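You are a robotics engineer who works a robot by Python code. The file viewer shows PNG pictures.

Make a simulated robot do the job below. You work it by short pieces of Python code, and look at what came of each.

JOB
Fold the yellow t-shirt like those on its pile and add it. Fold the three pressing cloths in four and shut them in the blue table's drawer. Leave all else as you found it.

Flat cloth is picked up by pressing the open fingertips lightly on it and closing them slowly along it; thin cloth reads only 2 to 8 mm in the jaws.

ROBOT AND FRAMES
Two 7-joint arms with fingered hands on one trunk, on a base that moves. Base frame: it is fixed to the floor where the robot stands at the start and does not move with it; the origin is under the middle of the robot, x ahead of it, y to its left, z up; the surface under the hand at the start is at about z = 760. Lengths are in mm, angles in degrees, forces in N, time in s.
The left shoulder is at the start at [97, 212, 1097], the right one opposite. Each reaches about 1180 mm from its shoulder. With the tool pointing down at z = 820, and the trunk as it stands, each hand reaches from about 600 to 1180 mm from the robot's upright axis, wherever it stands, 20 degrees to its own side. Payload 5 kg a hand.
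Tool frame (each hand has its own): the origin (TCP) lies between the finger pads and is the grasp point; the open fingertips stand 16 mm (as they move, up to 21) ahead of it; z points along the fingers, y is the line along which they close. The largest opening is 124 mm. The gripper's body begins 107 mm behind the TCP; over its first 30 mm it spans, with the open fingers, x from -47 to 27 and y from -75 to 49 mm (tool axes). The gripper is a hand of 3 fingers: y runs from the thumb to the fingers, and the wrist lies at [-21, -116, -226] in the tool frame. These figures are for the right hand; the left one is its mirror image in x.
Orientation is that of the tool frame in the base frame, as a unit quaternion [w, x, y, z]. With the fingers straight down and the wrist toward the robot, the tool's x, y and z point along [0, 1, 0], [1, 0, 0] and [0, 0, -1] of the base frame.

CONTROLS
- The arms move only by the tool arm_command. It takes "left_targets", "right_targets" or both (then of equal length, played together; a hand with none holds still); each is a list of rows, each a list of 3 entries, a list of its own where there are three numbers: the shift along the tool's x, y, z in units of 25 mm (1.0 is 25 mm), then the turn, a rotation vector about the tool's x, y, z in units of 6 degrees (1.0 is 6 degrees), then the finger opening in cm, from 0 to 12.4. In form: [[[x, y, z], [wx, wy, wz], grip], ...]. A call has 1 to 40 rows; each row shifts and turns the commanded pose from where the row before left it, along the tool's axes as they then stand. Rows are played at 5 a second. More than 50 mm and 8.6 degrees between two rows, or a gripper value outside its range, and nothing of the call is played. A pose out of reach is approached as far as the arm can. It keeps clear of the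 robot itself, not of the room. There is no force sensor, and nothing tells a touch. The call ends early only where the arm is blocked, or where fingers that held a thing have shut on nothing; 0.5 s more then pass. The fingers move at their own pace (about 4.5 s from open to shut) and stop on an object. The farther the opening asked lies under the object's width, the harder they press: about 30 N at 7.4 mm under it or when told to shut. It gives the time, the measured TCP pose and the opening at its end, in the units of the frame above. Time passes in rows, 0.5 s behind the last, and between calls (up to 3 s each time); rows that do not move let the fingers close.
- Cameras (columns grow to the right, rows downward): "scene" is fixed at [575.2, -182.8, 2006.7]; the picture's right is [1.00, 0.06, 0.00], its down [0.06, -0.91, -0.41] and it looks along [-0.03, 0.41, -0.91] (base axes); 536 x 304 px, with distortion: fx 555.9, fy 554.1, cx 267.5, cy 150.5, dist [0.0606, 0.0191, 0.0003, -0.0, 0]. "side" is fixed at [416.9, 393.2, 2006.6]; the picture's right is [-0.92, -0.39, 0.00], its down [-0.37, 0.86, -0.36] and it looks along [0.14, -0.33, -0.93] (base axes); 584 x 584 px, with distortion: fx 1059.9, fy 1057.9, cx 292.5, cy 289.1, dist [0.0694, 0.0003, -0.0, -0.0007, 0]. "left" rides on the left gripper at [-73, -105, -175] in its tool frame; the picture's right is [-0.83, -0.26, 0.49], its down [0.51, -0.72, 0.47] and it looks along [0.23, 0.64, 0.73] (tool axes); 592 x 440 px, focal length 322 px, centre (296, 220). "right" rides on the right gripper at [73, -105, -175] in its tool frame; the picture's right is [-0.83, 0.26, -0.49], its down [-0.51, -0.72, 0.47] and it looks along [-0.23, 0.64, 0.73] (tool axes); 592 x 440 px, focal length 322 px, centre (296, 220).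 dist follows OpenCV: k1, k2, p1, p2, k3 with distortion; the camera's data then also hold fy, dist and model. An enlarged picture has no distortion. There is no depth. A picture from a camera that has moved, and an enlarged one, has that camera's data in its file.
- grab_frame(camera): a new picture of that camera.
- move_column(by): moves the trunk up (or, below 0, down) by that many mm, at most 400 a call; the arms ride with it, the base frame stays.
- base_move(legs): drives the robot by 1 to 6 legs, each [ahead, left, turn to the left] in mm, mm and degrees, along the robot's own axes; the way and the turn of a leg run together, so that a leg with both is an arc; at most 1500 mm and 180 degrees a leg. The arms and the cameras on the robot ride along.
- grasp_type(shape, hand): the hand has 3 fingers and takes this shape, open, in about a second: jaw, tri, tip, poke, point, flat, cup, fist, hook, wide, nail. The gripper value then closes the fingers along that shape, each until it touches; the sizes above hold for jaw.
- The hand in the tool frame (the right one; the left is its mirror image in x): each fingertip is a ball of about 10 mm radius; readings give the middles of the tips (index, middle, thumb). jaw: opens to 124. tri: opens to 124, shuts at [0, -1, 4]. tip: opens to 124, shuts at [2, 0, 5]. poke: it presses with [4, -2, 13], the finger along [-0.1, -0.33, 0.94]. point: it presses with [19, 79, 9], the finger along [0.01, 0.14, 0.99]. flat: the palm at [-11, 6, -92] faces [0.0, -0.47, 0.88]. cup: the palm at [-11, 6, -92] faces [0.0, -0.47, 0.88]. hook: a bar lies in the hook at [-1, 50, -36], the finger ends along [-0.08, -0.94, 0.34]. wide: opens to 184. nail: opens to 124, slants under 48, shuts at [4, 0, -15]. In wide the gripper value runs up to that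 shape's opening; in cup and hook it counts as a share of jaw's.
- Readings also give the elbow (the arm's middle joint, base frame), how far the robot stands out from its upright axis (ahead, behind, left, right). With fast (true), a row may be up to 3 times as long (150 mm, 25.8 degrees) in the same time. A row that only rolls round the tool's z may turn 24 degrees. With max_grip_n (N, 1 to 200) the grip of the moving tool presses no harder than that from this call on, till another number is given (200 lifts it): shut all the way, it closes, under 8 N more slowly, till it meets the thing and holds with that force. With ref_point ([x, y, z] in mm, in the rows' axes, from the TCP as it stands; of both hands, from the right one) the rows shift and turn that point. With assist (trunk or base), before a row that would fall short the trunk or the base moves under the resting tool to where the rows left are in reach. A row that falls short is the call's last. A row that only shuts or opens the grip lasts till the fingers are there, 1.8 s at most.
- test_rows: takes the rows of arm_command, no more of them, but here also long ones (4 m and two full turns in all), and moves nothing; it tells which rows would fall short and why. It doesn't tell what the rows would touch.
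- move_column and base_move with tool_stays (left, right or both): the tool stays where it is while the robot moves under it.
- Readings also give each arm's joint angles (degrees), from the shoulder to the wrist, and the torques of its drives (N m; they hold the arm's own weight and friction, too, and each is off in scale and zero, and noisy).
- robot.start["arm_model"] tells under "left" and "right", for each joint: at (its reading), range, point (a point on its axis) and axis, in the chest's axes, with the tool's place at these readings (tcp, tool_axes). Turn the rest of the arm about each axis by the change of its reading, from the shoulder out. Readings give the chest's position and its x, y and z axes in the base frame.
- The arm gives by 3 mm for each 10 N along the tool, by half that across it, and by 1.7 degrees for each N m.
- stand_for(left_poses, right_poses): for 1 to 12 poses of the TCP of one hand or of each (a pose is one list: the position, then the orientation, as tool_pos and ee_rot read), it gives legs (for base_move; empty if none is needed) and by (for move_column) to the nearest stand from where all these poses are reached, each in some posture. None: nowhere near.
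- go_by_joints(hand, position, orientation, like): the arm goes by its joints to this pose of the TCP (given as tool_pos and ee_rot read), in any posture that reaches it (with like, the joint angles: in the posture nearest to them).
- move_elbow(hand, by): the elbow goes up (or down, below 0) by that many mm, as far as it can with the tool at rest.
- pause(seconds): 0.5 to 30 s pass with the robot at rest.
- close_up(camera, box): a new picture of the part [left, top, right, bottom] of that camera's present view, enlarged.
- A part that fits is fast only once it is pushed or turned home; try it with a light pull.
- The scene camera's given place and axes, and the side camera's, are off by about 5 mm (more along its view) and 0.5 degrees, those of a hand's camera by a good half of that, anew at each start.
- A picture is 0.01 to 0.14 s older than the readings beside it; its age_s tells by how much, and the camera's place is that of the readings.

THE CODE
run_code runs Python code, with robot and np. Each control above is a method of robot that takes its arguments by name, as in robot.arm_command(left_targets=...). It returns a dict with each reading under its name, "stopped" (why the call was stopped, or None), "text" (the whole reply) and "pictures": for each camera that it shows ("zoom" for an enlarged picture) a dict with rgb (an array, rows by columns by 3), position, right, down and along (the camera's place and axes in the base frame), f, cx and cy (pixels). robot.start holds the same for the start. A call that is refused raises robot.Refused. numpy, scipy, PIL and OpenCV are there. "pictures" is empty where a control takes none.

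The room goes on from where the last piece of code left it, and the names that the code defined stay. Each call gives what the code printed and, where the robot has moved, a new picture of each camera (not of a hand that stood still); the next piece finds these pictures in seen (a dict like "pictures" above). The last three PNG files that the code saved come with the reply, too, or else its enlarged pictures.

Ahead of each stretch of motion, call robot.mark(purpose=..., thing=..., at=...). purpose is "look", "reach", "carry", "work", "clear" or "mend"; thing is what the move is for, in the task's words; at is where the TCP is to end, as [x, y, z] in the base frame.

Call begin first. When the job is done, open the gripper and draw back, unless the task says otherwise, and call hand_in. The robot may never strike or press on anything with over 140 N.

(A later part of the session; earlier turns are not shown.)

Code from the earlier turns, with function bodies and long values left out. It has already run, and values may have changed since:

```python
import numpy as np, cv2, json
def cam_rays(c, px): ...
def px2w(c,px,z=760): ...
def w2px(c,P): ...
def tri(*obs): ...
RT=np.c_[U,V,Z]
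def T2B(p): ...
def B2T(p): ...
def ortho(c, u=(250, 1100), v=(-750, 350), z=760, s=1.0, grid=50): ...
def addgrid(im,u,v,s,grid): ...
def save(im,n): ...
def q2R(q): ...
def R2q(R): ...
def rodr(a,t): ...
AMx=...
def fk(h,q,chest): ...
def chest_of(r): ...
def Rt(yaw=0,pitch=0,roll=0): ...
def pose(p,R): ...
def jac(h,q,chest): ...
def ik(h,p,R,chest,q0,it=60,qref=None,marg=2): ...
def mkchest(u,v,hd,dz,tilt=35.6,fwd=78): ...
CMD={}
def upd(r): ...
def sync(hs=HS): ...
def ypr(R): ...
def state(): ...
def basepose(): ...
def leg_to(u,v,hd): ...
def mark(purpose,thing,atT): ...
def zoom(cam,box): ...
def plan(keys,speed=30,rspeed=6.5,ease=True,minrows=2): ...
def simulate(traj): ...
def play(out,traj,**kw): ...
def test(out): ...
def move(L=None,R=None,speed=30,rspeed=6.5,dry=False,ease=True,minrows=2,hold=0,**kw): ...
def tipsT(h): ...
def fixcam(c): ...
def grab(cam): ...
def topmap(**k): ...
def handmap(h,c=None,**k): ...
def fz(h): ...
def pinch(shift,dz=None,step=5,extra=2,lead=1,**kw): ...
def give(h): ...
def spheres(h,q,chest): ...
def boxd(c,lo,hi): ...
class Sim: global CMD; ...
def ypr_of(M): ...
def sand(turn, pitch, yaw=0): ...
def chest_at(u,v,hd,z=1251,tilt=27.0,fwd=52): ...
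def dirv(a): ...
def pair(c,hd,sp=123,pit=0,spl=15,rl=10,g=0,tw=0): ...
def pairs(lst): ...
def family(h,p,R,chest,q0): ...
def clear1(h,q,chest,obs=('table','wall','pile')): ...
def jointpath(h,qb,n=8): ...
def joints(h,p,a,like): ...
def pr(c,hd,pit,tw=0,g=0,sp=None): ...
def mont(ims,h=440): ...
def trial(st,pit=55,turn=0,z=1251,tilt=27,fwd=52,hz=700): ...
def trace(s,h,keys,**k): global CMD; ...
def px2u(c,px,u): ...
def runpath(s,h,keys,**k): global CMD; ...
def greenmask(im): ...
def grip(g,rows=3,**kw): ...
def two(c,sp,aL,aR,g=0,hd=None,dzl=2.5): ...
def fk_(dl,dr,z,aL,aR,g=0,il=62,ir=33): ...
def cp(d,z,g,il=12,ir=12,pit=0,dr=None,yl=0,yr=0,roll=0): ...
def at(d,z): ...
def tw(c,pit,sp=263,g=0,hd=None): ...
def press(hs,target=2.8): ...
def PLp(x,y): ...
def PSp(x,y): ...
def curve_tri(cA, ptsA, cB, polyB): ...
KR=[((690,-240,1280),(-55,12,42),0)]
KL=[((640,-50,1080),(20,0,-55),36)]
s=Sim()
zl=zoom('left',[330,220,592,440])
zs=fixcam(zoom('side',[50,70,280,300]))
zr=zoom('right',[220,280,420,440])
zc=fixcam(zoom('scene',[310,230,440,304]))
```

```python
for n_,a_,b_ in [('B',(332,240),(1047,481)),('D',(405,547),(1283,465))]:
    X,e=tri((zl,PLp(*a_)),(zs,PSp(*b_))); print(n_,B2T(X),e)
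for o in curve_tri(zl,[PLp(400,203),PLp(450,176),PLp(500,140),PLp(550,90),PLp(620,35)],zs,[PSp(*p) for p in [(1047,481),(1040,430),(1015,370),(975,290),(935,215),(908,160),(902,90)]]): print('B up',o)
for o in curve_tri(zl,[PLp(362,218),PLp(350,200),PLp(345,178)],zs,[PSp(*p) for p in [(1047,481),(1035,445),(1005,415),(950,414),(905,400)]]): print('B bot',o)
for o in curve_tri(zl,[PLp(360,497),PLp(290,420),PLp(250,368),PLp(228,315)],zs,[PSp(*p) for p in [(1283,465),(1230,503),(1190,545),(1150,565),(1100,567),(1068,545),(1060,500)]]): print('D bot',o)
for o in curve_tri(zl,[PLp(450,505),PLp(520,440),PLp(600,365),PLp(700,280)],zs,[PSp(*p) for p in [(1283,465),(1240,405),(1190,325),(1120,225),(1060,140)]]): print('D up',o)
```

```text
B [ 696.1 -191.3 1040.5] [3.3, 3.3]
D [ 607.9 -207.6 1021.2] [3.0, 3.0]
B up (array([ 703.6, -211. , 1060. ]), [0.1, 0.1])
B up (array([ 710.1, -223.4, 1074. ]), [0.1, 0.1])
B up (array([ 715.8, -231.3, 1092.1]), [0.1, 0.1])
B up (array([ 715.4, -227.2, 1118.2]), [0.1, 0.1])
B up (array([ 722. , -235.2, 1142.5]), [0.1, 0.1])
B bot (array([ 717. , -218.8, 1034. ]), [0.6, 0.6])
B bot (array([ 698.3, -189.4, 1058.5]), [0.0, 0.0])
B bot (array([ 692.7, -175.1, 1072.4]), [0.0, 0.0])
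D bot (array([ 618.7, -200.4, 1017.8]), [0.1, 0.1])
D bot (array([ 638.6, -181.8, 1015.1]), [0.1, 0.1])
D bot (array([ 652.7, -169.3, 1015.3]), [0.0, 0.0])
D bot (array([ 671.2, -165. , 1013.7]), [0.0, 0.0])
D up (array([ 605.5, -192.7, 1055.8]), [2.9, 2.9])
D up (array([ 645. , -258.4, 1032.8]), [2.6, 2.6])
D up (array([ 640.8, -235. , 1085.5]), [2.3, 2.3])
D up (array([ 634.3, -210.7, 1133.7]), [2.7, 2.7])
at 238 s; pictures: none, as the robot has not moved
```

```python
KR=[((690,-245,1280),(-55,5,64),0)]; KL=[((690,-110,1085),(18,0,-58),36)]
s=Sim(); s.move(R=KR,L=KL); s.move(L=[((700,-205,1062),(20,0,-60),30)])
mark('reach','green pressing cloth',(690,-110,1085))
move(L=KL,R=KR,hold=2,speed=20,rspeed=5); state()
```

```text
6 rows | 
     left err 0.1 lim (np.float64(9.0), 4) q [ 43.  50.  -5. 127.  23. -72. 107.] elb [384. 401. 957.]
     right err 0.2 lim (np.float64(23.0), 6) q [ 91.   3. -44.  99.  18. -76. 104.] elb [ 164. -421. 1059.]
 5 rows | l-bluecloth:37(elbow,4)
     left err 0.2 lim (np.float64(18.0), 4) q [ 53.  39. -16. 121.  11. -73. 109.] elb [399. 303. 919.]
left T [ 689.9 -110.4 1085.3] ypr [ 18.3  -0.3 -58. ] err [-0.1 -0.4  0.3] w 36.6 elb [385.8 402.  958.1] tipz [1079.3 1059.  1073.5]
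    q [ 43.8  50.3  -4.9 127.1  23.7 -72.1 107.2] tq [25.3 20.6 16.2  6.9 -1.1  1.8  0.1]
right T [ 690.1 -244.4 1279.9] ypr [-55.2   5.1  63.8] err [ 0.1  0.6 -0.1] w 7.8 elb [ 159.7 -437.  1075. ] tipz [1275.4 1254.8 1270.8]
    q [ 93.6   4.9 -46.7  98.9  19.3 -75.5 107.6] tq [47.6 -5.3 13.   5.9 -1.   1.9  0. ]
at 241 s; pictures: scene, right, left, side
```

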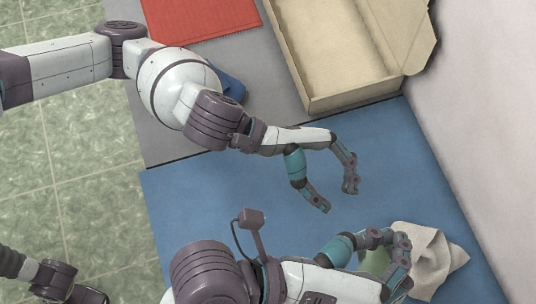

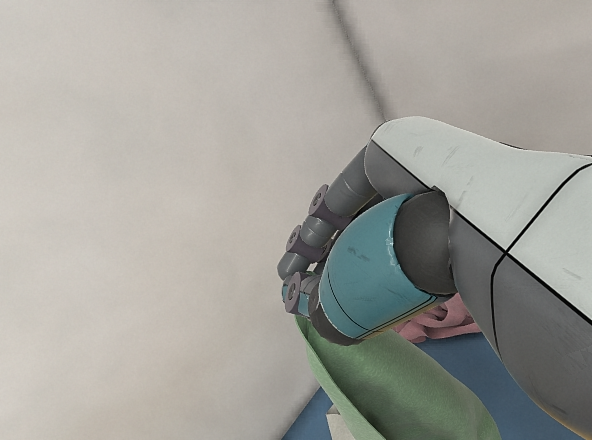

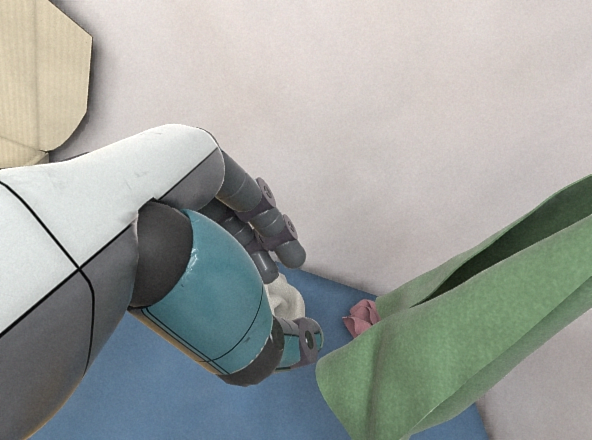

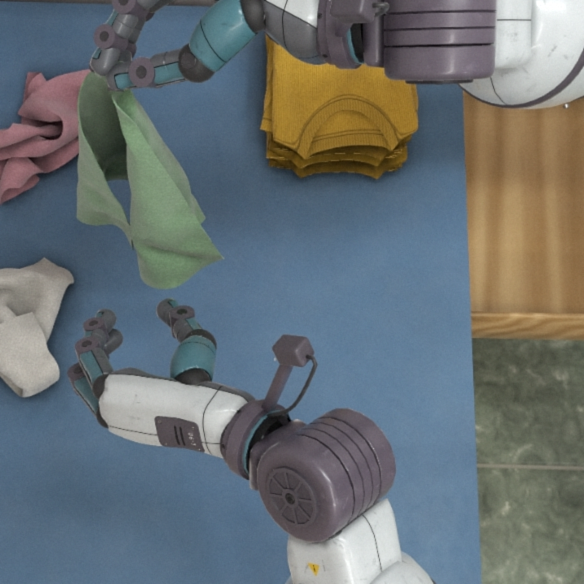

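```python
zl=zoom('left',[230,180,500,380]); zs=fixcam(zoom('side',[30,110,260,340]))
save(mont([zl['rgb'],zs['rgb']],600),'a.png')
```

```text
at 242 s; pictures: a.png
```

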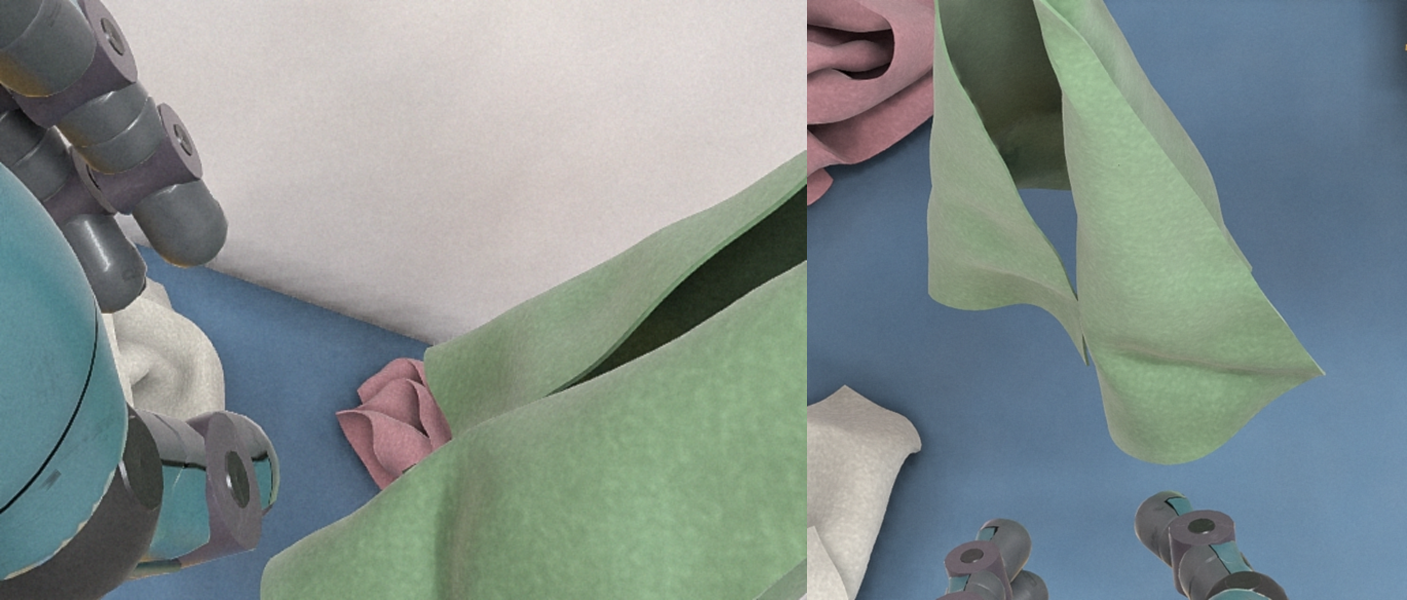

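```python
X,e=tri((zl,PLp(400,470)),(zs,PSp(1089,365))); print('B',B2T(X),e)
print('tips',tipsT('left'))
for a_,b_ in [((178,222),(1005,545)),((235,460),(1163,517))]:
    X,e=tri((zl,PLp(*a_)),(zs,PSp(*b_))); print('tip',B2T(X),e)
for o in curve_tri(zl,[PLp(560,390),PLp(600,360),PLp(640,315),PLp(700,258),PLp(760,215),PLp(805,183)],zs,[PSp(*p) for p in [(1089,365),(1080,305),(1052,250),(1015,185),(985,120),(950,70),(938,0)]]): print('B up',o)
def ray_plane(c,px,P0,n):
    d=B2T(cam_rays(c,px)); o=B2T(c['position']); return o+d*(((np.array(P0)-o)@n)/(d@n))[:,None]
A_=np.array([700,-250,1270.]);B_=np.array([699,-193,1040.]); n=np.cross(A_-B_,[1,0,0]);n/=np.linalg.norm(n)
print(ray_plane(zs,[PSp(*p) for p in [(1089,365),(1080,305),(1052,250),(1015,185),(985,120),(950,70),(938,0)]],B_,n))
print(ray_plane(zl,[PLp(560,390),PLp(600,360),PLp(640,315),PLp(700,258),PLp(760,215),PLp(805,183)],B_,n))
print('lobe left side',ray_plane(zs,[PSp(*p) for p in [(1090,350),(1080,290),(1075,220),(1065,140),(1060,80)]],B_,n))
```

```text
B [ 700.7 -195.4 1040.7] [2.5, 2.5]
tips [[ 718.5 -110.3 1089.3]
 [ 714.6  -98.4 1069. ]
 [ 663.3 -122.2 1083.5]]
tip [ 718.7 -105.9 1084.7] [1.1, 1.1]
tip [ 663.7 -121.7 1079.1] [3.0, 3.0]
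B up (array([ 720.7, -237.1, 1070.1]), [0.1, 0.1])
B up (array([ 726.3, -244.3, 1081.4]), [0.0, 0.0])
B up (array([ 724.3, -237.5, 1104.2]), [0.0, 0.0])
B up (array([ 723.5, -233.7, 1129.5]), [0.1, 0.1])
B up (array([ 727.7, -240.1, 1145.5]), [0.0, 0.0])
B up (array([ 739.6, -255.1, 1152.8]), [0.0, 0.0])
[[ 702.  -193.1 1040.6]
 [ 701.2 -202.  1076.3]
 [ 707.7 -209.6 1106.9]
 [ 716.2 -218.1 1141.2]
 [ 721.9 -226.1 1173.6]
 [ 730.1 -232.  1197.2]
 [ 728.9 -239.8 1228.9]]
[[ 695.7 -206.9 1096.2]
 [ 697.9 -209.9 1108.1]
 [ 703.7 -213.1 1121. ]
 [ 709.5 -217.5 1138.8]
 [ 711.8 -221.3 1154.4]
 [ 713.4 -224.1 1165.5]]
lobe left side [[ 700.6 -195.4 1049.8]
 [ 700.2 -204.1 1084.9]
 [ 697.4 -213.7 1123.5]
 [ 695.9 -223.9 1164.7]
 [ 693.9 -231.1 1193.7]]
at 242 s; pictures: none, as the robot has not moved
```

```python
def tcp_for(h,pt,a,w,which='thumb'):
    Rm=RT.T@Rt(*a); sx=1 if h=='right' else -1
    l={'thumb':[0,-(w/2+10),3.5],'index':[8.5*sx,w/2+10,4.5],'middle':[-16*sx,w/2+10,5]}[which]
    return list(np.array(pt,float)-Rm@np.array(l))
aL=(24,0,-64)
p1=tcp_for('left',(699,-200,1152),aL,30); print(p1)
s=Sim(); s.move(L=[(p1,aL,30)]); s.move(L=[(tcp_for('left',(711,-238,1147),aL,30),aL,30),(tcp_for('left',(697,-218,1062),aL,30),aL,30)])
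mark('reach','green pressing cloth',p1)
move(L=[(p1,aL,30)],speed=22); state()
zl=zoom('left',[230,180,500,380]); zs=fixcam(zoom('side',[30,70,260,300]))
save(mont([zl['rgb'],zs['rgb']],600),'a.png')
```

```text
[np.float64(720.5591327848362), np.float64(-186.95777165887012), np.float64(1153.5342990137617)]
 6 rows | 
     left err 0.1 lim (np.float64(17.0), 4) q [ 60.  40. -14. 121.  13. -79. 111.] elb [433. 287. 951.]
 6 rows | l-bluecloth:33(elbow,5), L-R:53(cam/thumb,1)
     left err 0.2 lim (np.float64(25.0), 4) q [ 52.  39. -17. 119.   6. -71. 114.] elb [397. 297. 913.]
left T [ 720.1 -187.1 1153.2] ypr [ 24.4  -0.5 -63.7] err [-0.5 -0.1 -0.3] w 29.4 elb [433.7 285.9 950.1] tipz [1148.2 1127.3 1142. ]
    q [ 59.9  40.3 -14.1 121.4  13.4 -79.7 110.6] tq [33.9 14.5 14.4  6.4 -1.2  1.7 -0. ]
right T [ 690.  -244.7 1279.8] ypr [-54.9   5.3  63.7] err [ 0.   0.3 -0.2] w 7.8 elb [ 159.7 -437.  1075. ] tipz [1275.3 1254.7 1270.7]
    q [ 93.6   4.9 -46.7  98.9  19.3 -75.5 107.6] tq [47.2 -4.8 12.7  6.5 -0.8  1.9  0. ]
at 244 s; pictures: scene, left, side, a.png
```

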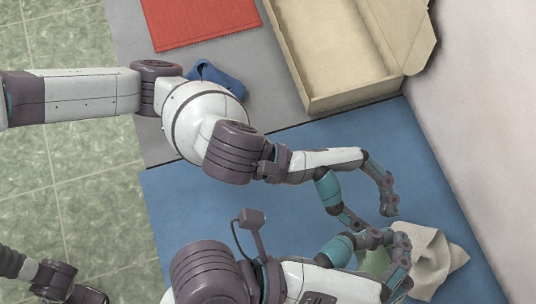

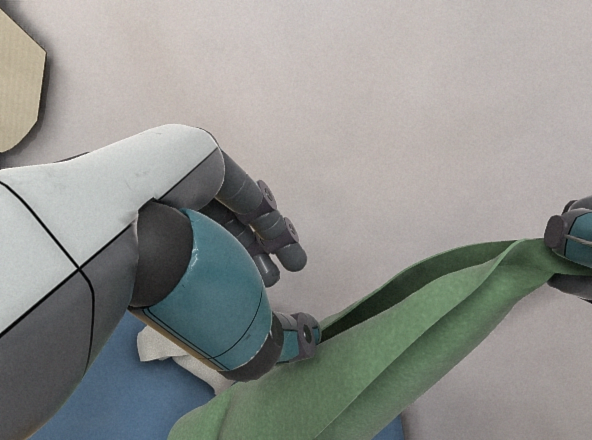

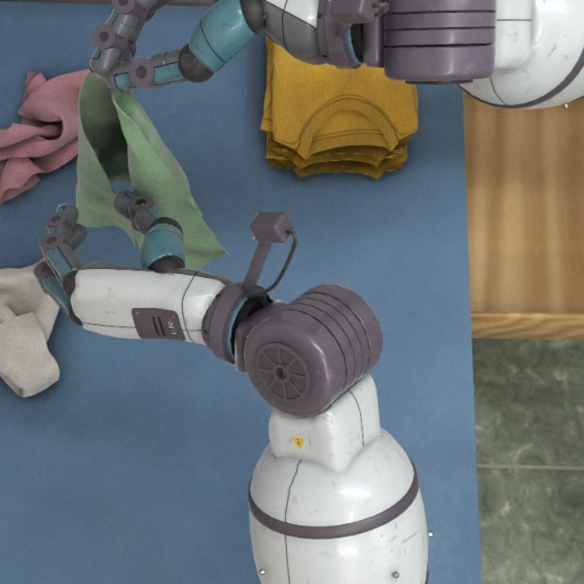

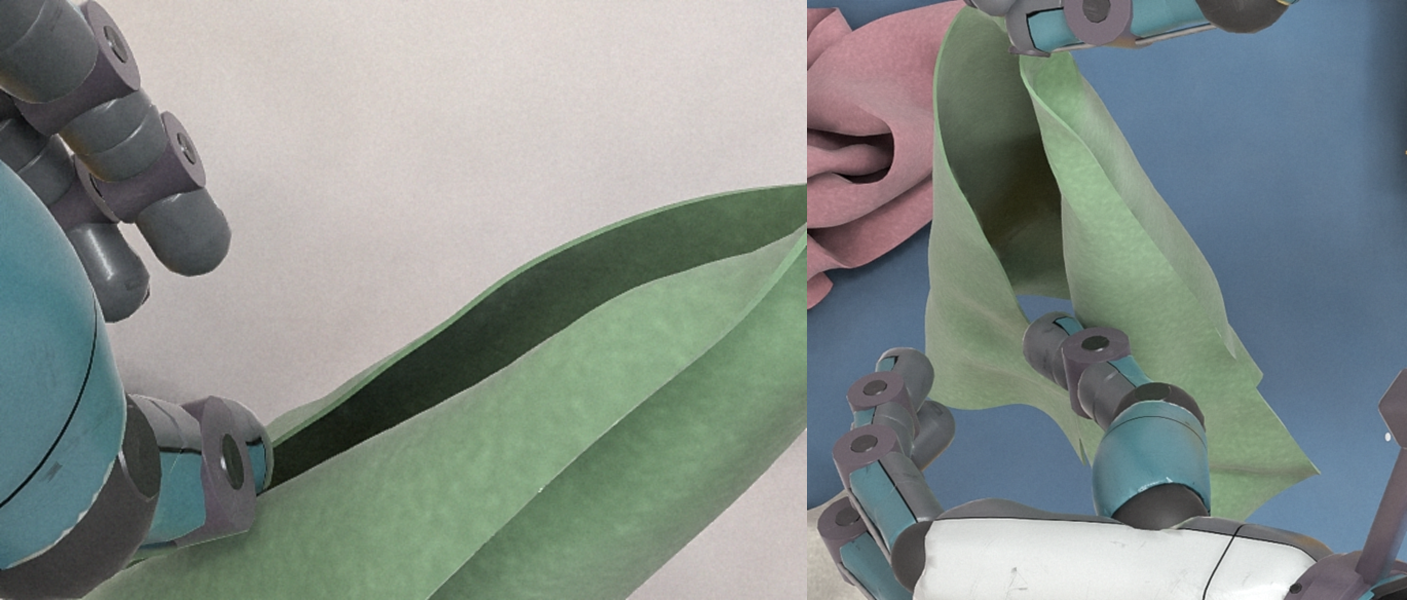

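```python
for o in curve_tri(zl,[PLp(275,443),PLp(340,398),PLp(420,340),PLp(500,278),PLp(600,228),PLp(700,197),PLp(800,185)],zs,[PSp(*p) for p in [(1085,465),(1078,405),(1052,355),(1022,310),(1005,270),(985,235),(960,190),(942,140),(935,80),(945,35)]]): print('B up',o)
print(ray_plane(zl,[PLp(275,443),PLp(340,398),PLp(420,340),PLp(500,278),PLp(600,228),PLp(700,197),PLp(800,185)],B_,n))
print(tipsT('left'))
```

```text
B up (array([ 720.6, -226.8, 1129.3]), [0.1, 0.1])
B up (array([ 725.9, -233.2, 1147.6]), [0.0, 0.0])
B up (array([ 731.7, -239.7, 1170.2]), [0.1, 0.1])
B up (array([ 732.8, -241.6, 1195.6]), [0.1, 0.1])
B up (array([ 731.8, -247.3, 1219.4]), [0.1, 0.1])
B up (array([ 727.4, -252.8, 1238.5]), [0.1, 0.1])
B up (array([ 721.2, -254.2, 1252.9]), [3.9, 3.9])
[[ 709.3 -218.3 1142.2]
 [ 712.6 -222.9 1160.6]
 [ 717.1 -228.2 1182. ]
 [ 722.3 -233.2 1202.3]
 [ 721.6 -238.7 1224.4]
 [ 716.6 -243.2 1242.7]
 [ 708.4 -246.8 1257.2]]
[[ 746.  -183.2 1158.2]
 [ 740.9 -175.2 1137.3]
 [ 698.3 -199.6 1152. ]]
at 244 s; pictures: none, as the robot has not moved
```

```python
aL2=(26,0,-68)
K=[(tcp_for('left',(706,-226,1152),aL,30),aL,30),(tcp_for('left',(713,-247,1143),aL,28),aL,28),(tcp_for('left',(706,-240,1105),aL2,24),aL2,24),(tcp_for('left',(697,-225,1066),aL2,22),aL2,22)]
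print([np.round(k[0]) for k in K])
mark('reach','green pressing cloth',K[-1][0])
move(L=K,speed=13); state()
zl=zoom('left',[200,200,470,400]); zs=fixcam(zoom('side',[20,100,250,330]))
save(mont([zl['rgb'],zs['rgb']],600),'a.png')
```

```text
[array([ 728., -213., 1154.]), array([ 734., -234., 1145.]), array([ 724., -227., 1106.]), array([ 714., -213., 1067.])]
left T [ 714.4 -212.7 1067.7] ypr [ 25.8   0.  -68. ] err [-0.1  0.2  0.4] w 15.3 elb [385.9 285.4 899.9] tipz [1064.  1042.7 1057. ]
    q [ 51.4  36.2 -16.9 119.5   0.4 -70.1 117.7] tq [32.  14.2 13.6  7.9 -1.1  1.5  0. ]
right T [ 690.  -244.8 1279.9] ypr [-55.2   5.1  63.8] err [-0.   0.2 -0.1] w 7.8 elb [ 159.7 -437.  1075. ] tipz [1275.4 1254.8 1270.8]
    q [ 93.6   4.9 -46.7  98.9  19.3 -75.5 107.6] tq [47.  -5.  12.5  6.1 -1.   1.9 -0. ]
at 248 s; pictures: scene, left, side, a.png
```

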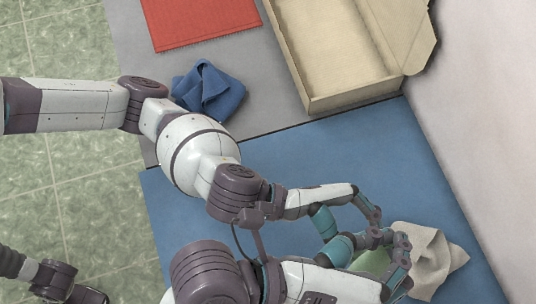

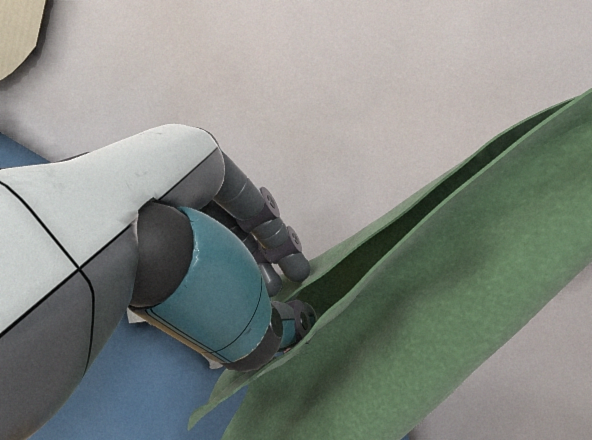

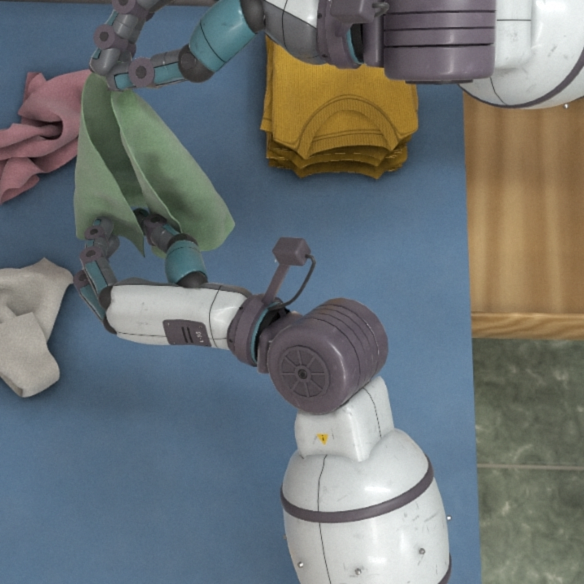

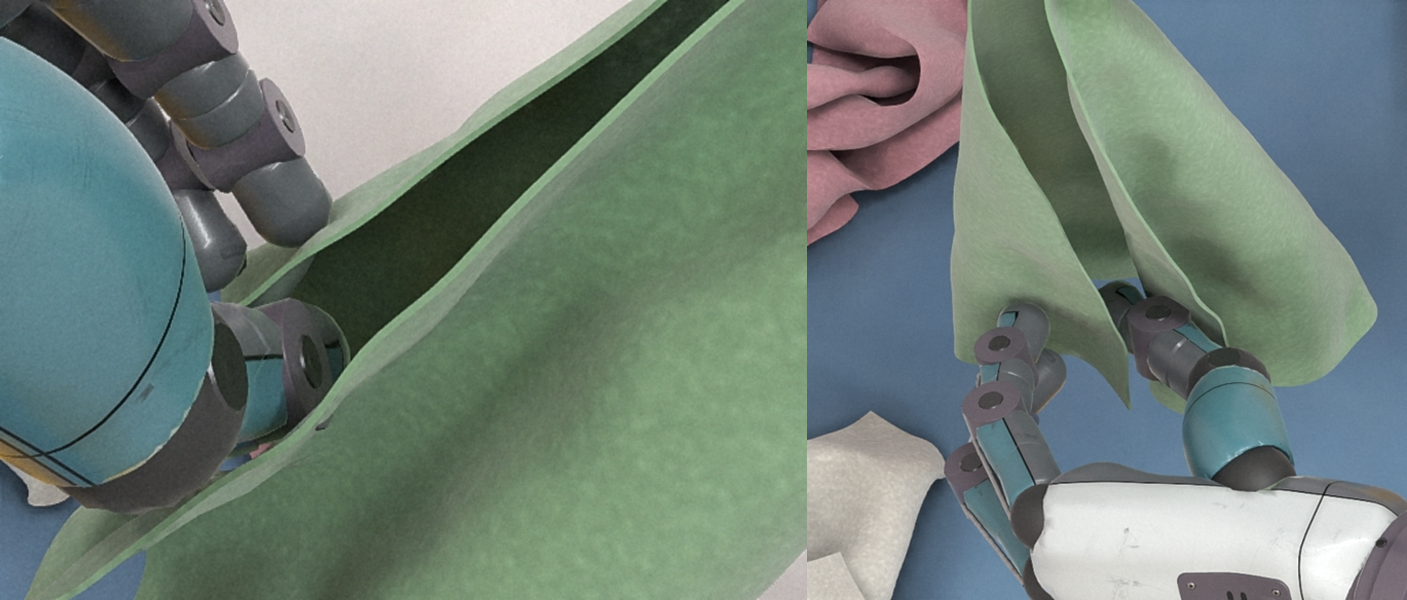

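```python
zt_=(RT.T@Rt(*aL2)); p=B2T(CMD['left'][0])+zt_@np.array([0,-6,4.])
move(L=[(list(p),aL2,0)],hold=4,max_grip_n=20); state()
zl=zoom('left',[200,200,470,400]); zs=fixcam(zoom('side',[20,140,220,340]))
save(mont([zl['rgb'],zs['rgb']],600),'a.png')
```

```text
left T [ 710.3 -219.4 1066.1] ypr [ 25.8   0.  -68. ] err [-0.4 -0.5  0.3] w 6.3 elb [385.6 279.2 897. ] tipz [1061.9 1040.4 1056.6]
    q [ 51.6  35.4 -17.4 119.5  -0.4 -70.5 117.7] tq [31.2 15.4 13.7  7.8 -1.2  1.6  0.1]
right T [ 690.  -244.7 1279.9] ypr [-55.2   5.1  63.8] err [ 0.   0.3 -0.1] w 7.8 elb [ 159.7 -437.  1075. ] tipz [1275.4 1254.8 1270.8]
    q [ 93.6   4.9 -46.7  98.9  19.3 -75.5 107.6] tq [47.1 -4.4 13.2  5.8 -0.9  2.1  0. ]
at 254 s; pictures: scene, left, side, a.png
```

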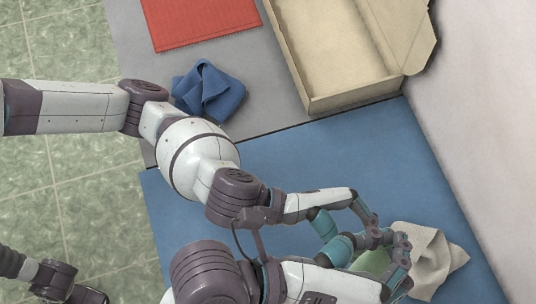

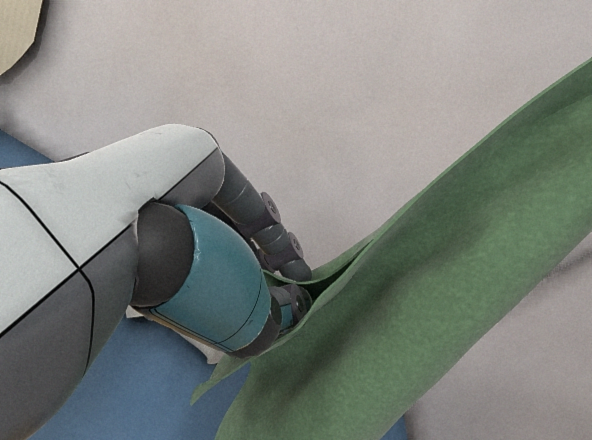

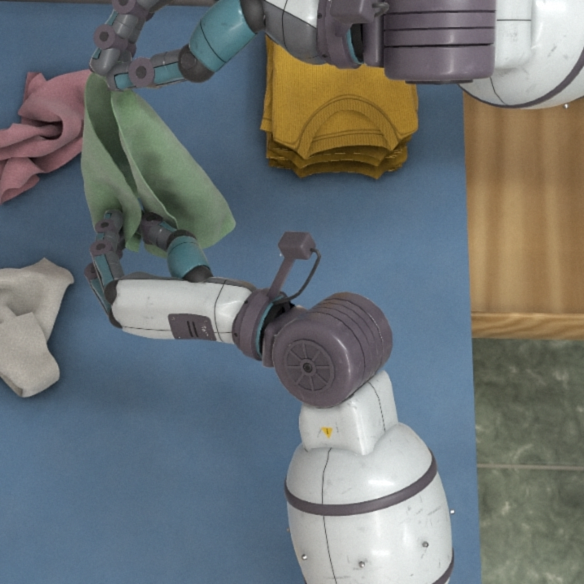

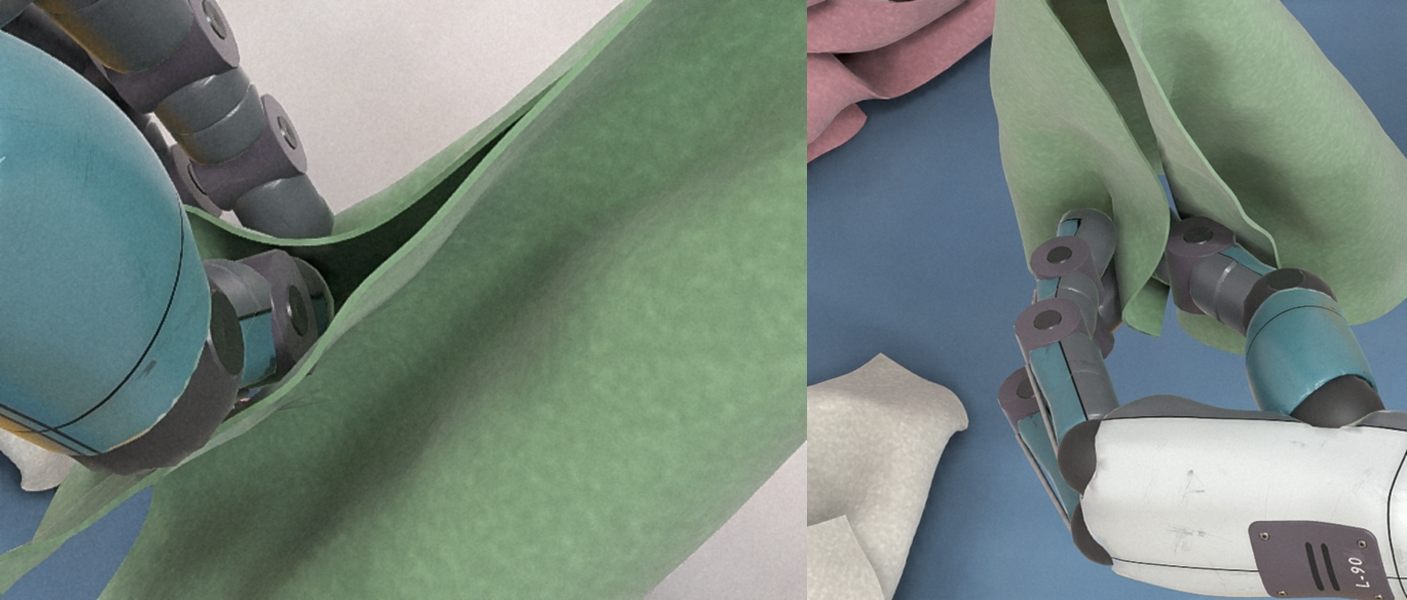

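```python
print(AMx['right']['rng'].T)
def lay_keys(C,hd,sp,yR,zs,ss,aLs,aRs):
    KL=[];KR=[]
    for z_,s_,aL,aR in zip(zs,ss,aLs,aRs):
        c=np.array([C[0],C[1],z_])+dirv(hd)*s_
        l,r=two(c,sp,aL,aR,0,hd,0); KL.append(l);KR.append(r)
    return KL,KR
for hd in (-10,-25):
  for yR in (100,120):
    print('== hd',hd,'yR',yR)
    s=Sim(); C=(545,-80)
    KL,KR=lay_keys(C,hd,215,yR,[1100],[190],[(5,5,-30)],[(yR-40,0,0)])
    s.move(L=KL,R=KR,name='spread')
    KL,KR=lay_keys(C,hd,215,yR,[1000,900,830,790],[130,20,-60,-120],[(0,15,-25),(0,30,-20),(0,40,-15),(0,42,-10)],[(yR-25,0,0),(yR-10,0,0),(yR,0,0),(yR,0,0)])
    s.move(L=KL,R=KR,name='lay')
```

```text
[[ -66.  -23. -147.    2. -164. -115. -172.]
 [ 170.  147.  147.  144.  164.  115.  172.]]
== hd -10 yR 100
spread 21 rows | l-bluecloth:26(elbow,0)
     left err 0.2 lim (np.float64(24.0), 4) q [ 52.  72.  -9. 114.  56. -68.  71.] elb [ 417.  487. 1118.]
     right err 0.2 lim (np.float64(17.0), 2) q [109.  -6. -57.  50.  83. -80. -37.] elb [ 235. -372. 1195.]
lay 17 rows | l-table:40(thumb,16)
     left err 0.2 lim (np.float64(4.0), 4) q [-11.  40. -15. 138. -59. -62.  97.] elb [ 88. 544. 926.]
     right err 0.2 lim (np.float64(17.0), 2) q [ 77.  18. -66.  96.  85. -82. -60.] elb [  32. -467.  954.]
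== hd -10 yR 120
spread 24 rows | l-bluecloth:26(elbow,0)
     left err 0.3 lim (np.float64(24.0), 4) q [ 52.  72.  -9. 114.  56. -68.  71.] elb [ 417.  487. 1117.]
     right err 0.2 lim (np.float64(9.0), 2) q [113. -14. -53.  31.  89. -89. -64.] elb [ 261. -318. 1232.]
lay 17 rows | l-table:40(thumb,16)
     left err 0.2 lim (np.float64(4.0), 4) q [-11.  40. -14. 138. -59. -62.  97.] elb [ 87. 544. 926.]
     right err 0.2 lim (np.float64(10.0), 2) q [ 77.  13. -65.  90.  87. -95. -78.] elb [  65. -439.  952.]
== hd -25 yR 100
spread 19 rows | l-bluecloth:27(elbow,0)
     left err 0.2 lim (np.float64(24.0), 4) q [ 64.  66. -19. 105.  66. -65.  52.] elb [ 448.  437. 1101.]
     right err 0.1 lim (np.float64(27.0), 2) q [106.   4. -59.  67.  77. -77. -15.] elb [ 187. -442. 1170.]
lay 17 rows | l-table:40(thumb,16)
     left err 0.2 lim (np.float64(10.0), 4) q [-18.  29.   9. 134. -42. -26.  82.] elb [ -6. 535. 923.]
     right err 0.2 lim (np.float64(28.0), 2) q [ 77.  21. -71. 105.  77. -72. -40.] elb [  12. -480.  954.]
== hd -25 yR 120
spread 22 rows | l-bluecloth:27(elbow,0)
     left err 0.2 lim (np.float64(24.0), 4) q [ 64.  66. -19. 105.  66. -65.  52.] elb [ 448.  437. 1100.]
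     right err 0.2 lim (np.float64(23.0), 2) q [107.  -0. -56.  57.  86. -84. -40.] elb [ 208. -415. 1178.]
lay 17 rows | l-table:40(thumb,16)
     left err 0.2 lim (np.float64(10.0), 4) q [-18.  29.   9. 134. -42. -25.  81.] elb [ -8. 533. 922.]
     right err 0.2 lim (np.float64(23.0), 2) q [ 76.  16. -68.  98.  84. -84. -60.] elb [  40. -454.  947.]
at 254 s; pictures: none, as the robot has not moved
```

```python
HD=-20; CG=np.array([545,-75.])
KL,KR=lay_keys(CG,HD,210,0,[1105],[195],[(5,3,-12)],[(85,0,0)])
KL=[((735,-150,1085),(8,2,-42),0)]+KL; KR=[((690,-250,1200),(5,3,32),0)]+KR
print(KL,KR)
s=Sim(); s.move(L=KL,R=KR,rspeed=7.5)
mark('work','green pressing cloth',KL[-1][0])
move(L=KL,R=KR,rspeed=7.5); state()
```

```text
[((735, -150, 1085), (8, 2, -42), 0), ([np.float64(764.1521761024474), np.float64(-43.02620276598503), np.float64(1105.0)], (-15, 3, -12), 0)] [((690, -250, 1200), (5, 3, 32), 0), ([np.float64(692.3279460040569), np.float64(-240.36165313102578), np.float64(1105.0)], (65, 0, 0), 0)]
 20 rows | l-bluecloth:26(elbow,0)
     left err 0.2 lim (np.float64(24.0), 4) q [ 74.  62. -24. 106.  53. -85.  51.] elb [ 473.  398. 1105.]
     right err 0.1 lim (np.float64(16.0), 2) q [110.  -7. -54.  44.  88. -88. -54.] elb [ 238. -369. 1205.]
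left T [ 763.8  -43.  1105.5] ypr [-15.2   2.8 -12. ] err [-0.3  0.1  0.5] w 3.0 elb [ 473.9  398.  1106. ] tipz [1093.4 1089.6 1093.1]
    q [ 74.3  62.3 -24.5 106.2  53.7 -85.   50.7] tq [32.6 19.2 19.7  4.  -0.6  1.4  0.2]
right T [ 692.6 -240.4 1104.3] ypr [65.1  0.1 -0.1] err [ 0.3 -0.1 -0.7] w 7.5 elb [ 227.5 -390.8 1255.9] tipz [1090.1 1092.3 1095.3]
    q [117.6  -3.3 -75.5  44.1 110.3 -79.1 -55.9] tq [55.  -0.7 12.3  1.9  1.3  0.8  0.1]
at 258 s; pictures: scene, right, left, side
```

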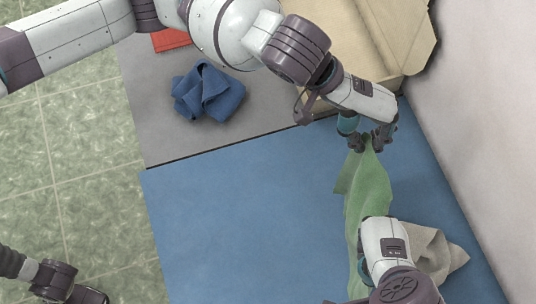

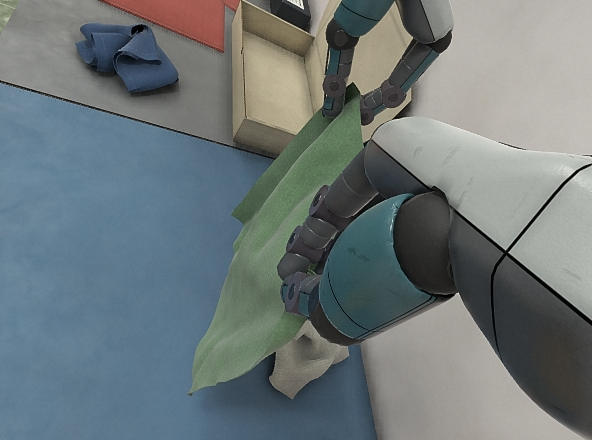

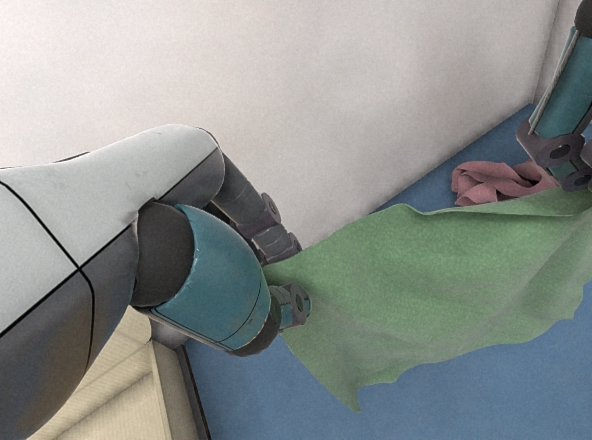

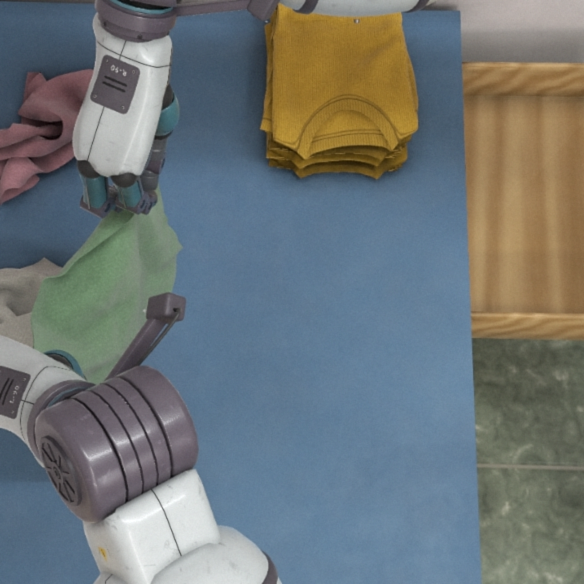

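```python
za=zoom('right',[160,60,440,420]); zb=zoom('left',[230,150,592,420]); zc=fixcam(zoom('scene',[290,110,450,304]))
save(mont([za['rgb'],zb['rgb']],560),'a.png'); save(mont([zoom('right',[290,60,410,150])['rgb'],zc['rgb']],500),'b.png')
```

```text
at 259 s; pictures: a.png, b.png
```

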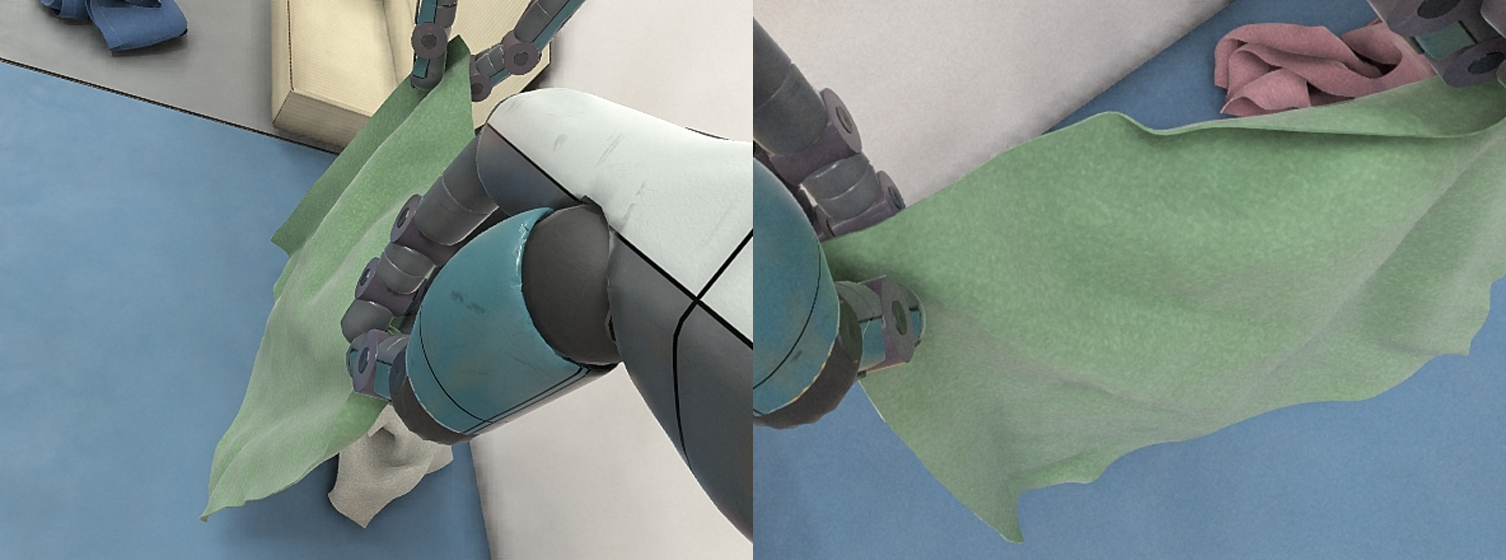

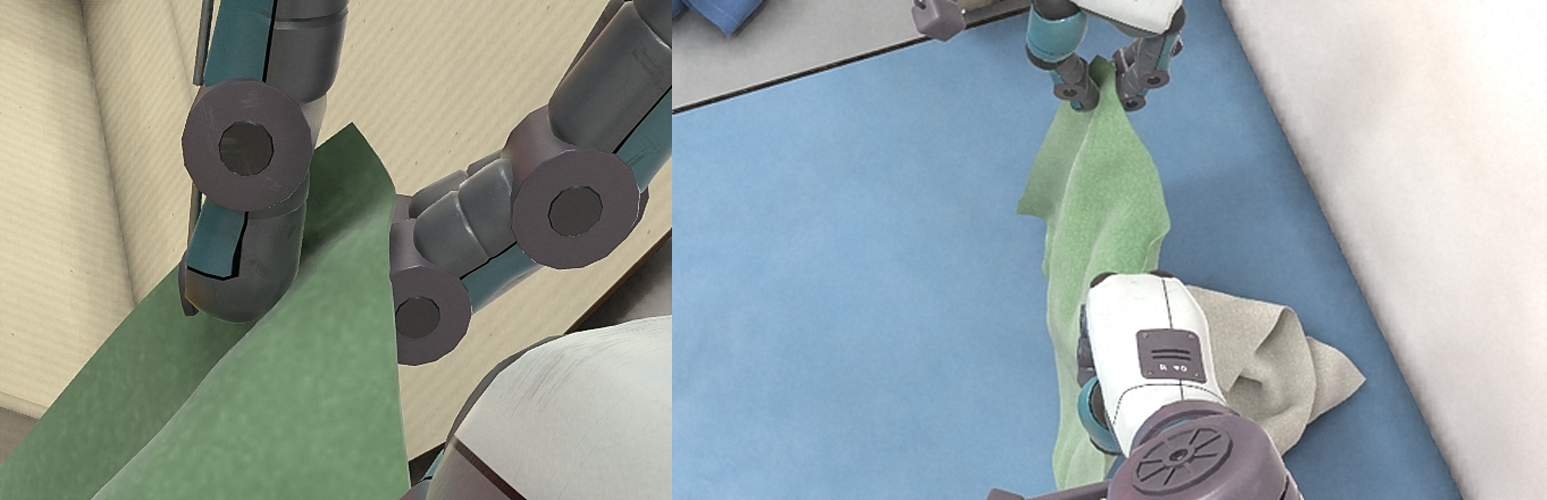

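```python
k1=440/560; k2=306/500
X,e=tri((za,(272*k1,241*k1)),(zc,((1018-672)*k2,212*k2))); print('C',B2T(X),e)
X,e=tri((zb,((1020-753)*k1,541*k1)),(zc,((1018-672)*k2,212*k2))); print('C',B2T(X),e)
X,e=tri((za,(202*k1,520*k1)),(fixcam(grab('side')),(182,247))); print('D',B2T(X),e)
zs_=[1045,985,915,850,805,783]; ss=[185,140,70,-10,-80,-128]
aLs=[(3,5,-12),(0,10,-12),(0,20,-12),(0,32,-10),(0,40,-10),(0,42,-10)]
aRs=[(88,0,0),(95,0,0),(102,0,0),(108,0,0),(114,0,0),(118,0,0)]
KL,KR=lay_keys(CG,HD,220,0,zs_,ss,aLs,aRs)
s=Sim(); s.move(L=KL,R=KR,speed=22)
print(np.round([k[0] for k in KL]),np.round([k[0] for k in KR]))
```

```text
C [746.8 -22.3 837.7] [2.8, 2.8]
C [746.2 -16.7 822.7] [1.5, 1.5]
D [ 685.9 -283.4  840.9] [1.5, 1.5]
 24 rows | l-table:33(thumb,23)
     left err 0.2 lim (np.float64(8.0), 4) q [-13.  63. -18. 135. -59. -64. 117.] elb [ 223.  593. 1045.]
     right err 0.2 lim (np.float64(20.0), 2) q [ 93.  20. -89.  97. 100. -68. -65.] elb [  71. -510. 1052.]
[[ 756.  -35. 1045.]
 [ 714.  -20.  985.]
 [ 648.    4.  915.]
 [ 573.   32.  850.]
 [ 507.   56.  805.]
 [ 462.   72.  783.]] [[ 681. -242. 1045.]
 [ 639. -226.  985.]
 [ 573. -202.  915.]
 [ 498. -175.  850.]
 [ 432. -151.  805.]
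 [ 387. -135.  783.]]
at 259 s; pictures: none, as the robot has not moved
```

```python
zs_=[1045,1015,960,895,840,802,784]; ss=[192,150,90,25,-40,-95,-130]
aLs=[(3,5,-12),(0,8,-12),(0,14,-12),(0,22,-12),(0,32,-10),(0,38,-10),(0,40,-10)]
aRs=[(88,0,0),(92,0,0),(97,0,0),(103,0,0),(109,0,0),(114,0,0),(118,0,0)]
KL,KR=lay_keys(CG,HD,220,0,zs_,ss,aLs,aRs)
KL[-1][0][2]=788; KR[-1][0][2]=779
mark('work','green pressing cloth',KL[-1][0])
move(L=KL,R=KR,speed=22); state()
save(topmap(u=(300,850),v=(-400,200),s=1.5),'t.png')
```

```text
left T [460.1  73.2 788.8] ypr [-20.1  39.9 -10.2] err [-0.4  0.4  0.8] w 3.0 elb [ 295.7  577.6 1092.1] tipz [784.2 777.9 772.9]
    q [ -4.3  73.1 -31.  137.  -55.1 -72.2 122.1] tq [ 6.3 20.3 10.5  9.8 -1.6 -0.7  0.2]
right T [ 384.6 -134.4  779.5] ypr [98.  -0.3 -0.1] err [-0.6 -0.5  0.5] w 7.5 elb [  80.4 -517.3 1082.9] tipz [765.2 767.  770.5]
    q [ 97.2  19.6 -94.7  97.4 103.3 -62.7 -65.7] tq [41.9 -3.3 17.1  4.1  1.2  0.6 -0. ]
at 264 s; pictures: scene, right, left, side, t.png
```

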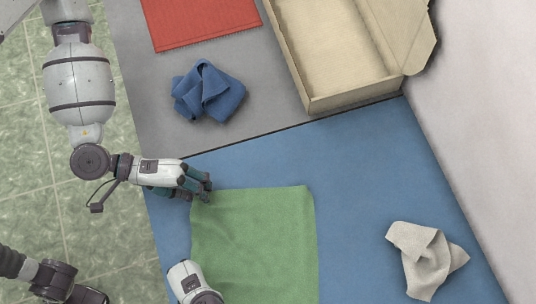

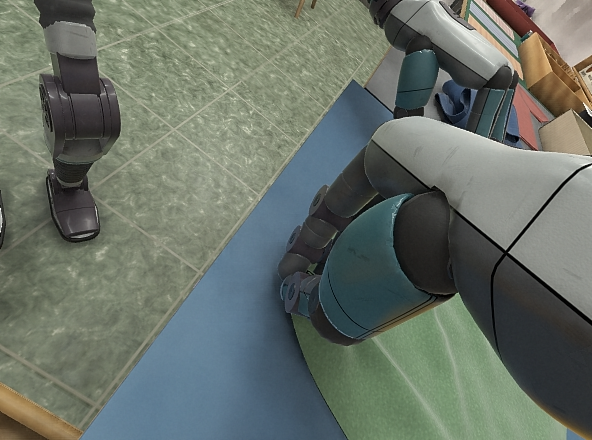

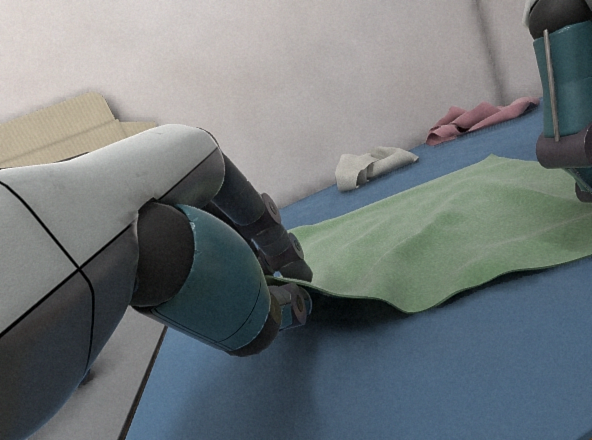

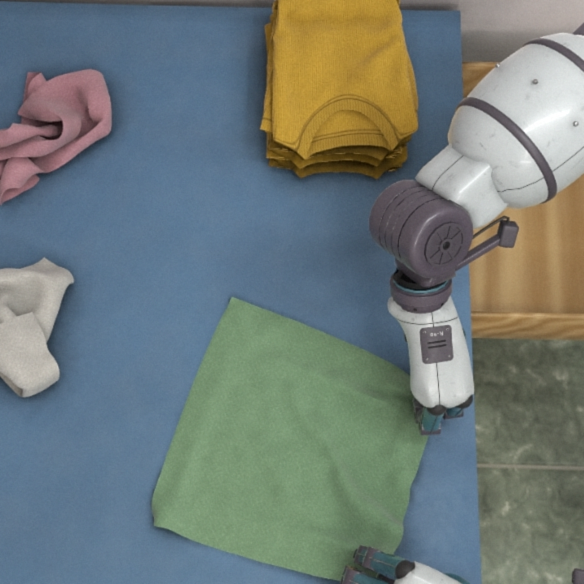

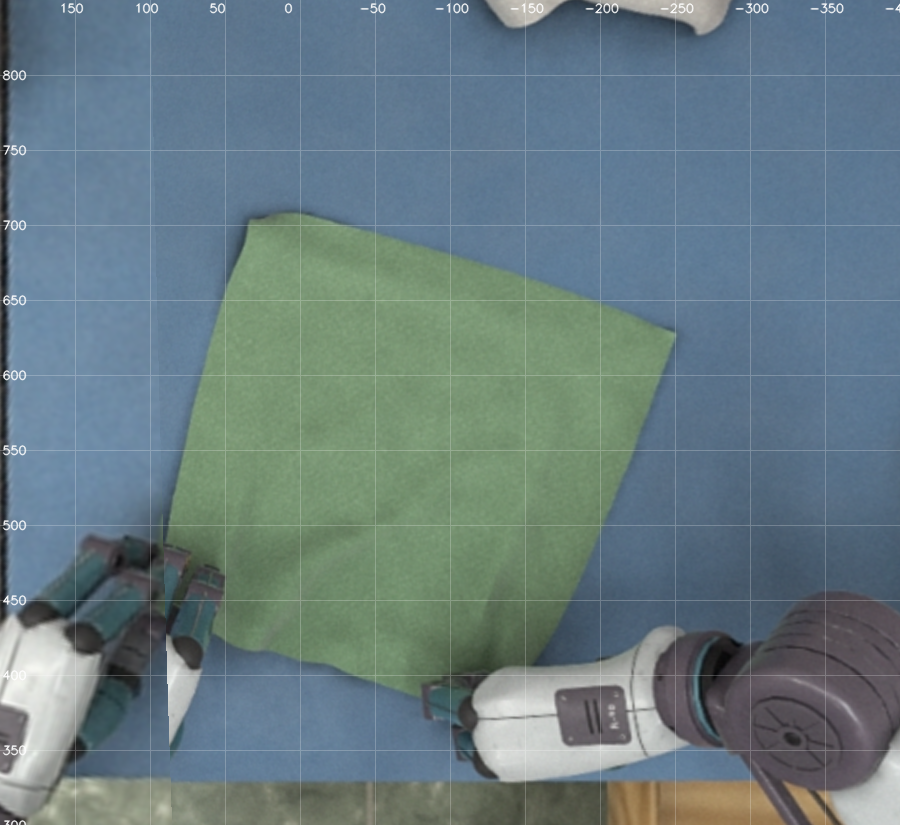

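```python
pl=B2T(CMD['left'][0]); pr=B2T(CMD['right'][0]); nL=dirv(70); fw=dirv(-20)
mark('clear','green pressing cloth',pl+nL*40-fw*35+[0,0,15])
KL=[(list(pl+nL*9),(-20,40,-10),0),(list(pl+nL*10+[0,0,1]),(-20,40,-10),22),(list(pl+nL*38-fw*32+[0,0,3]),(-20,38,-10),26),(list(pl+nL*42-fw*30+[0,0,50]),(-19,28,-8),40)]
KR=[(list(pr-nL*2),(98,0,0),0),(list(pr-nL*2),(98,0,0),30),(list(pr-nL*4-fw*4+[0,0,22]),(95,0,0),48),(list(pr+[10,-6,65]),(80,0,0),56)]
move(L=KL,R=KR,speed=16,minrows=3); state()
save(topmap(u=(300,850),v=(-400,200),s=1.5),'t.png')
```

```text
sim left 8 rows maxerr 50.0 elbow min [ 300.1  520.2 1101.3] end [ 406.3  520.2 1280.4] q [-10.4 100.8 -31.3 142.  -40.4 -78.7 138. ]
 sim right 8 rows maxerr 0.3 elbow min [  61.6 -543.8 1082.1] end [  61.6 -543.8 1120.2] q [101.6  23.7 -93.2 104.7  98.7 -55.6 -43.8]
left hand would fall short: row 7, 8 (row 7: joint 4 at its end (1 is at the shoulder); short by 12.0 mm and 2.0 degrees; the last pose is in reach with the trunk moved by 50.0 mm; with assist the robot looks for a place from which the rows are in reach)
left fingertips at the last pose, as now bent (base frame): [[380.0, 272.0, 841.0], [376.0, 294.0, 837.0], [364.0, 278.0, 834.0]]
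right fingertips at the last pose, as now bent (base frame): [[409.0, 24.0, 840.0], [431.0, 29.0, 842.0], [418.0, 13.0, 844.0]]
Traceback (most recent call last):
  File "code121", line 5, in <module>
    move(L=KL,R=KR,speed=16,minrows=3); state()
    ~~~~^^^^^^^^^^^^^^^^^^^^^^^^^^^^^^
  File "code8", line 66, in move
    if not dry: raise RuntimeError('not in reach')
                ^^^^^^^^^^^^^^^^^^^^^^^^^^^^^^^^^^
RuntimeError: not in reach
at 264 s; pictures: scene, side
```

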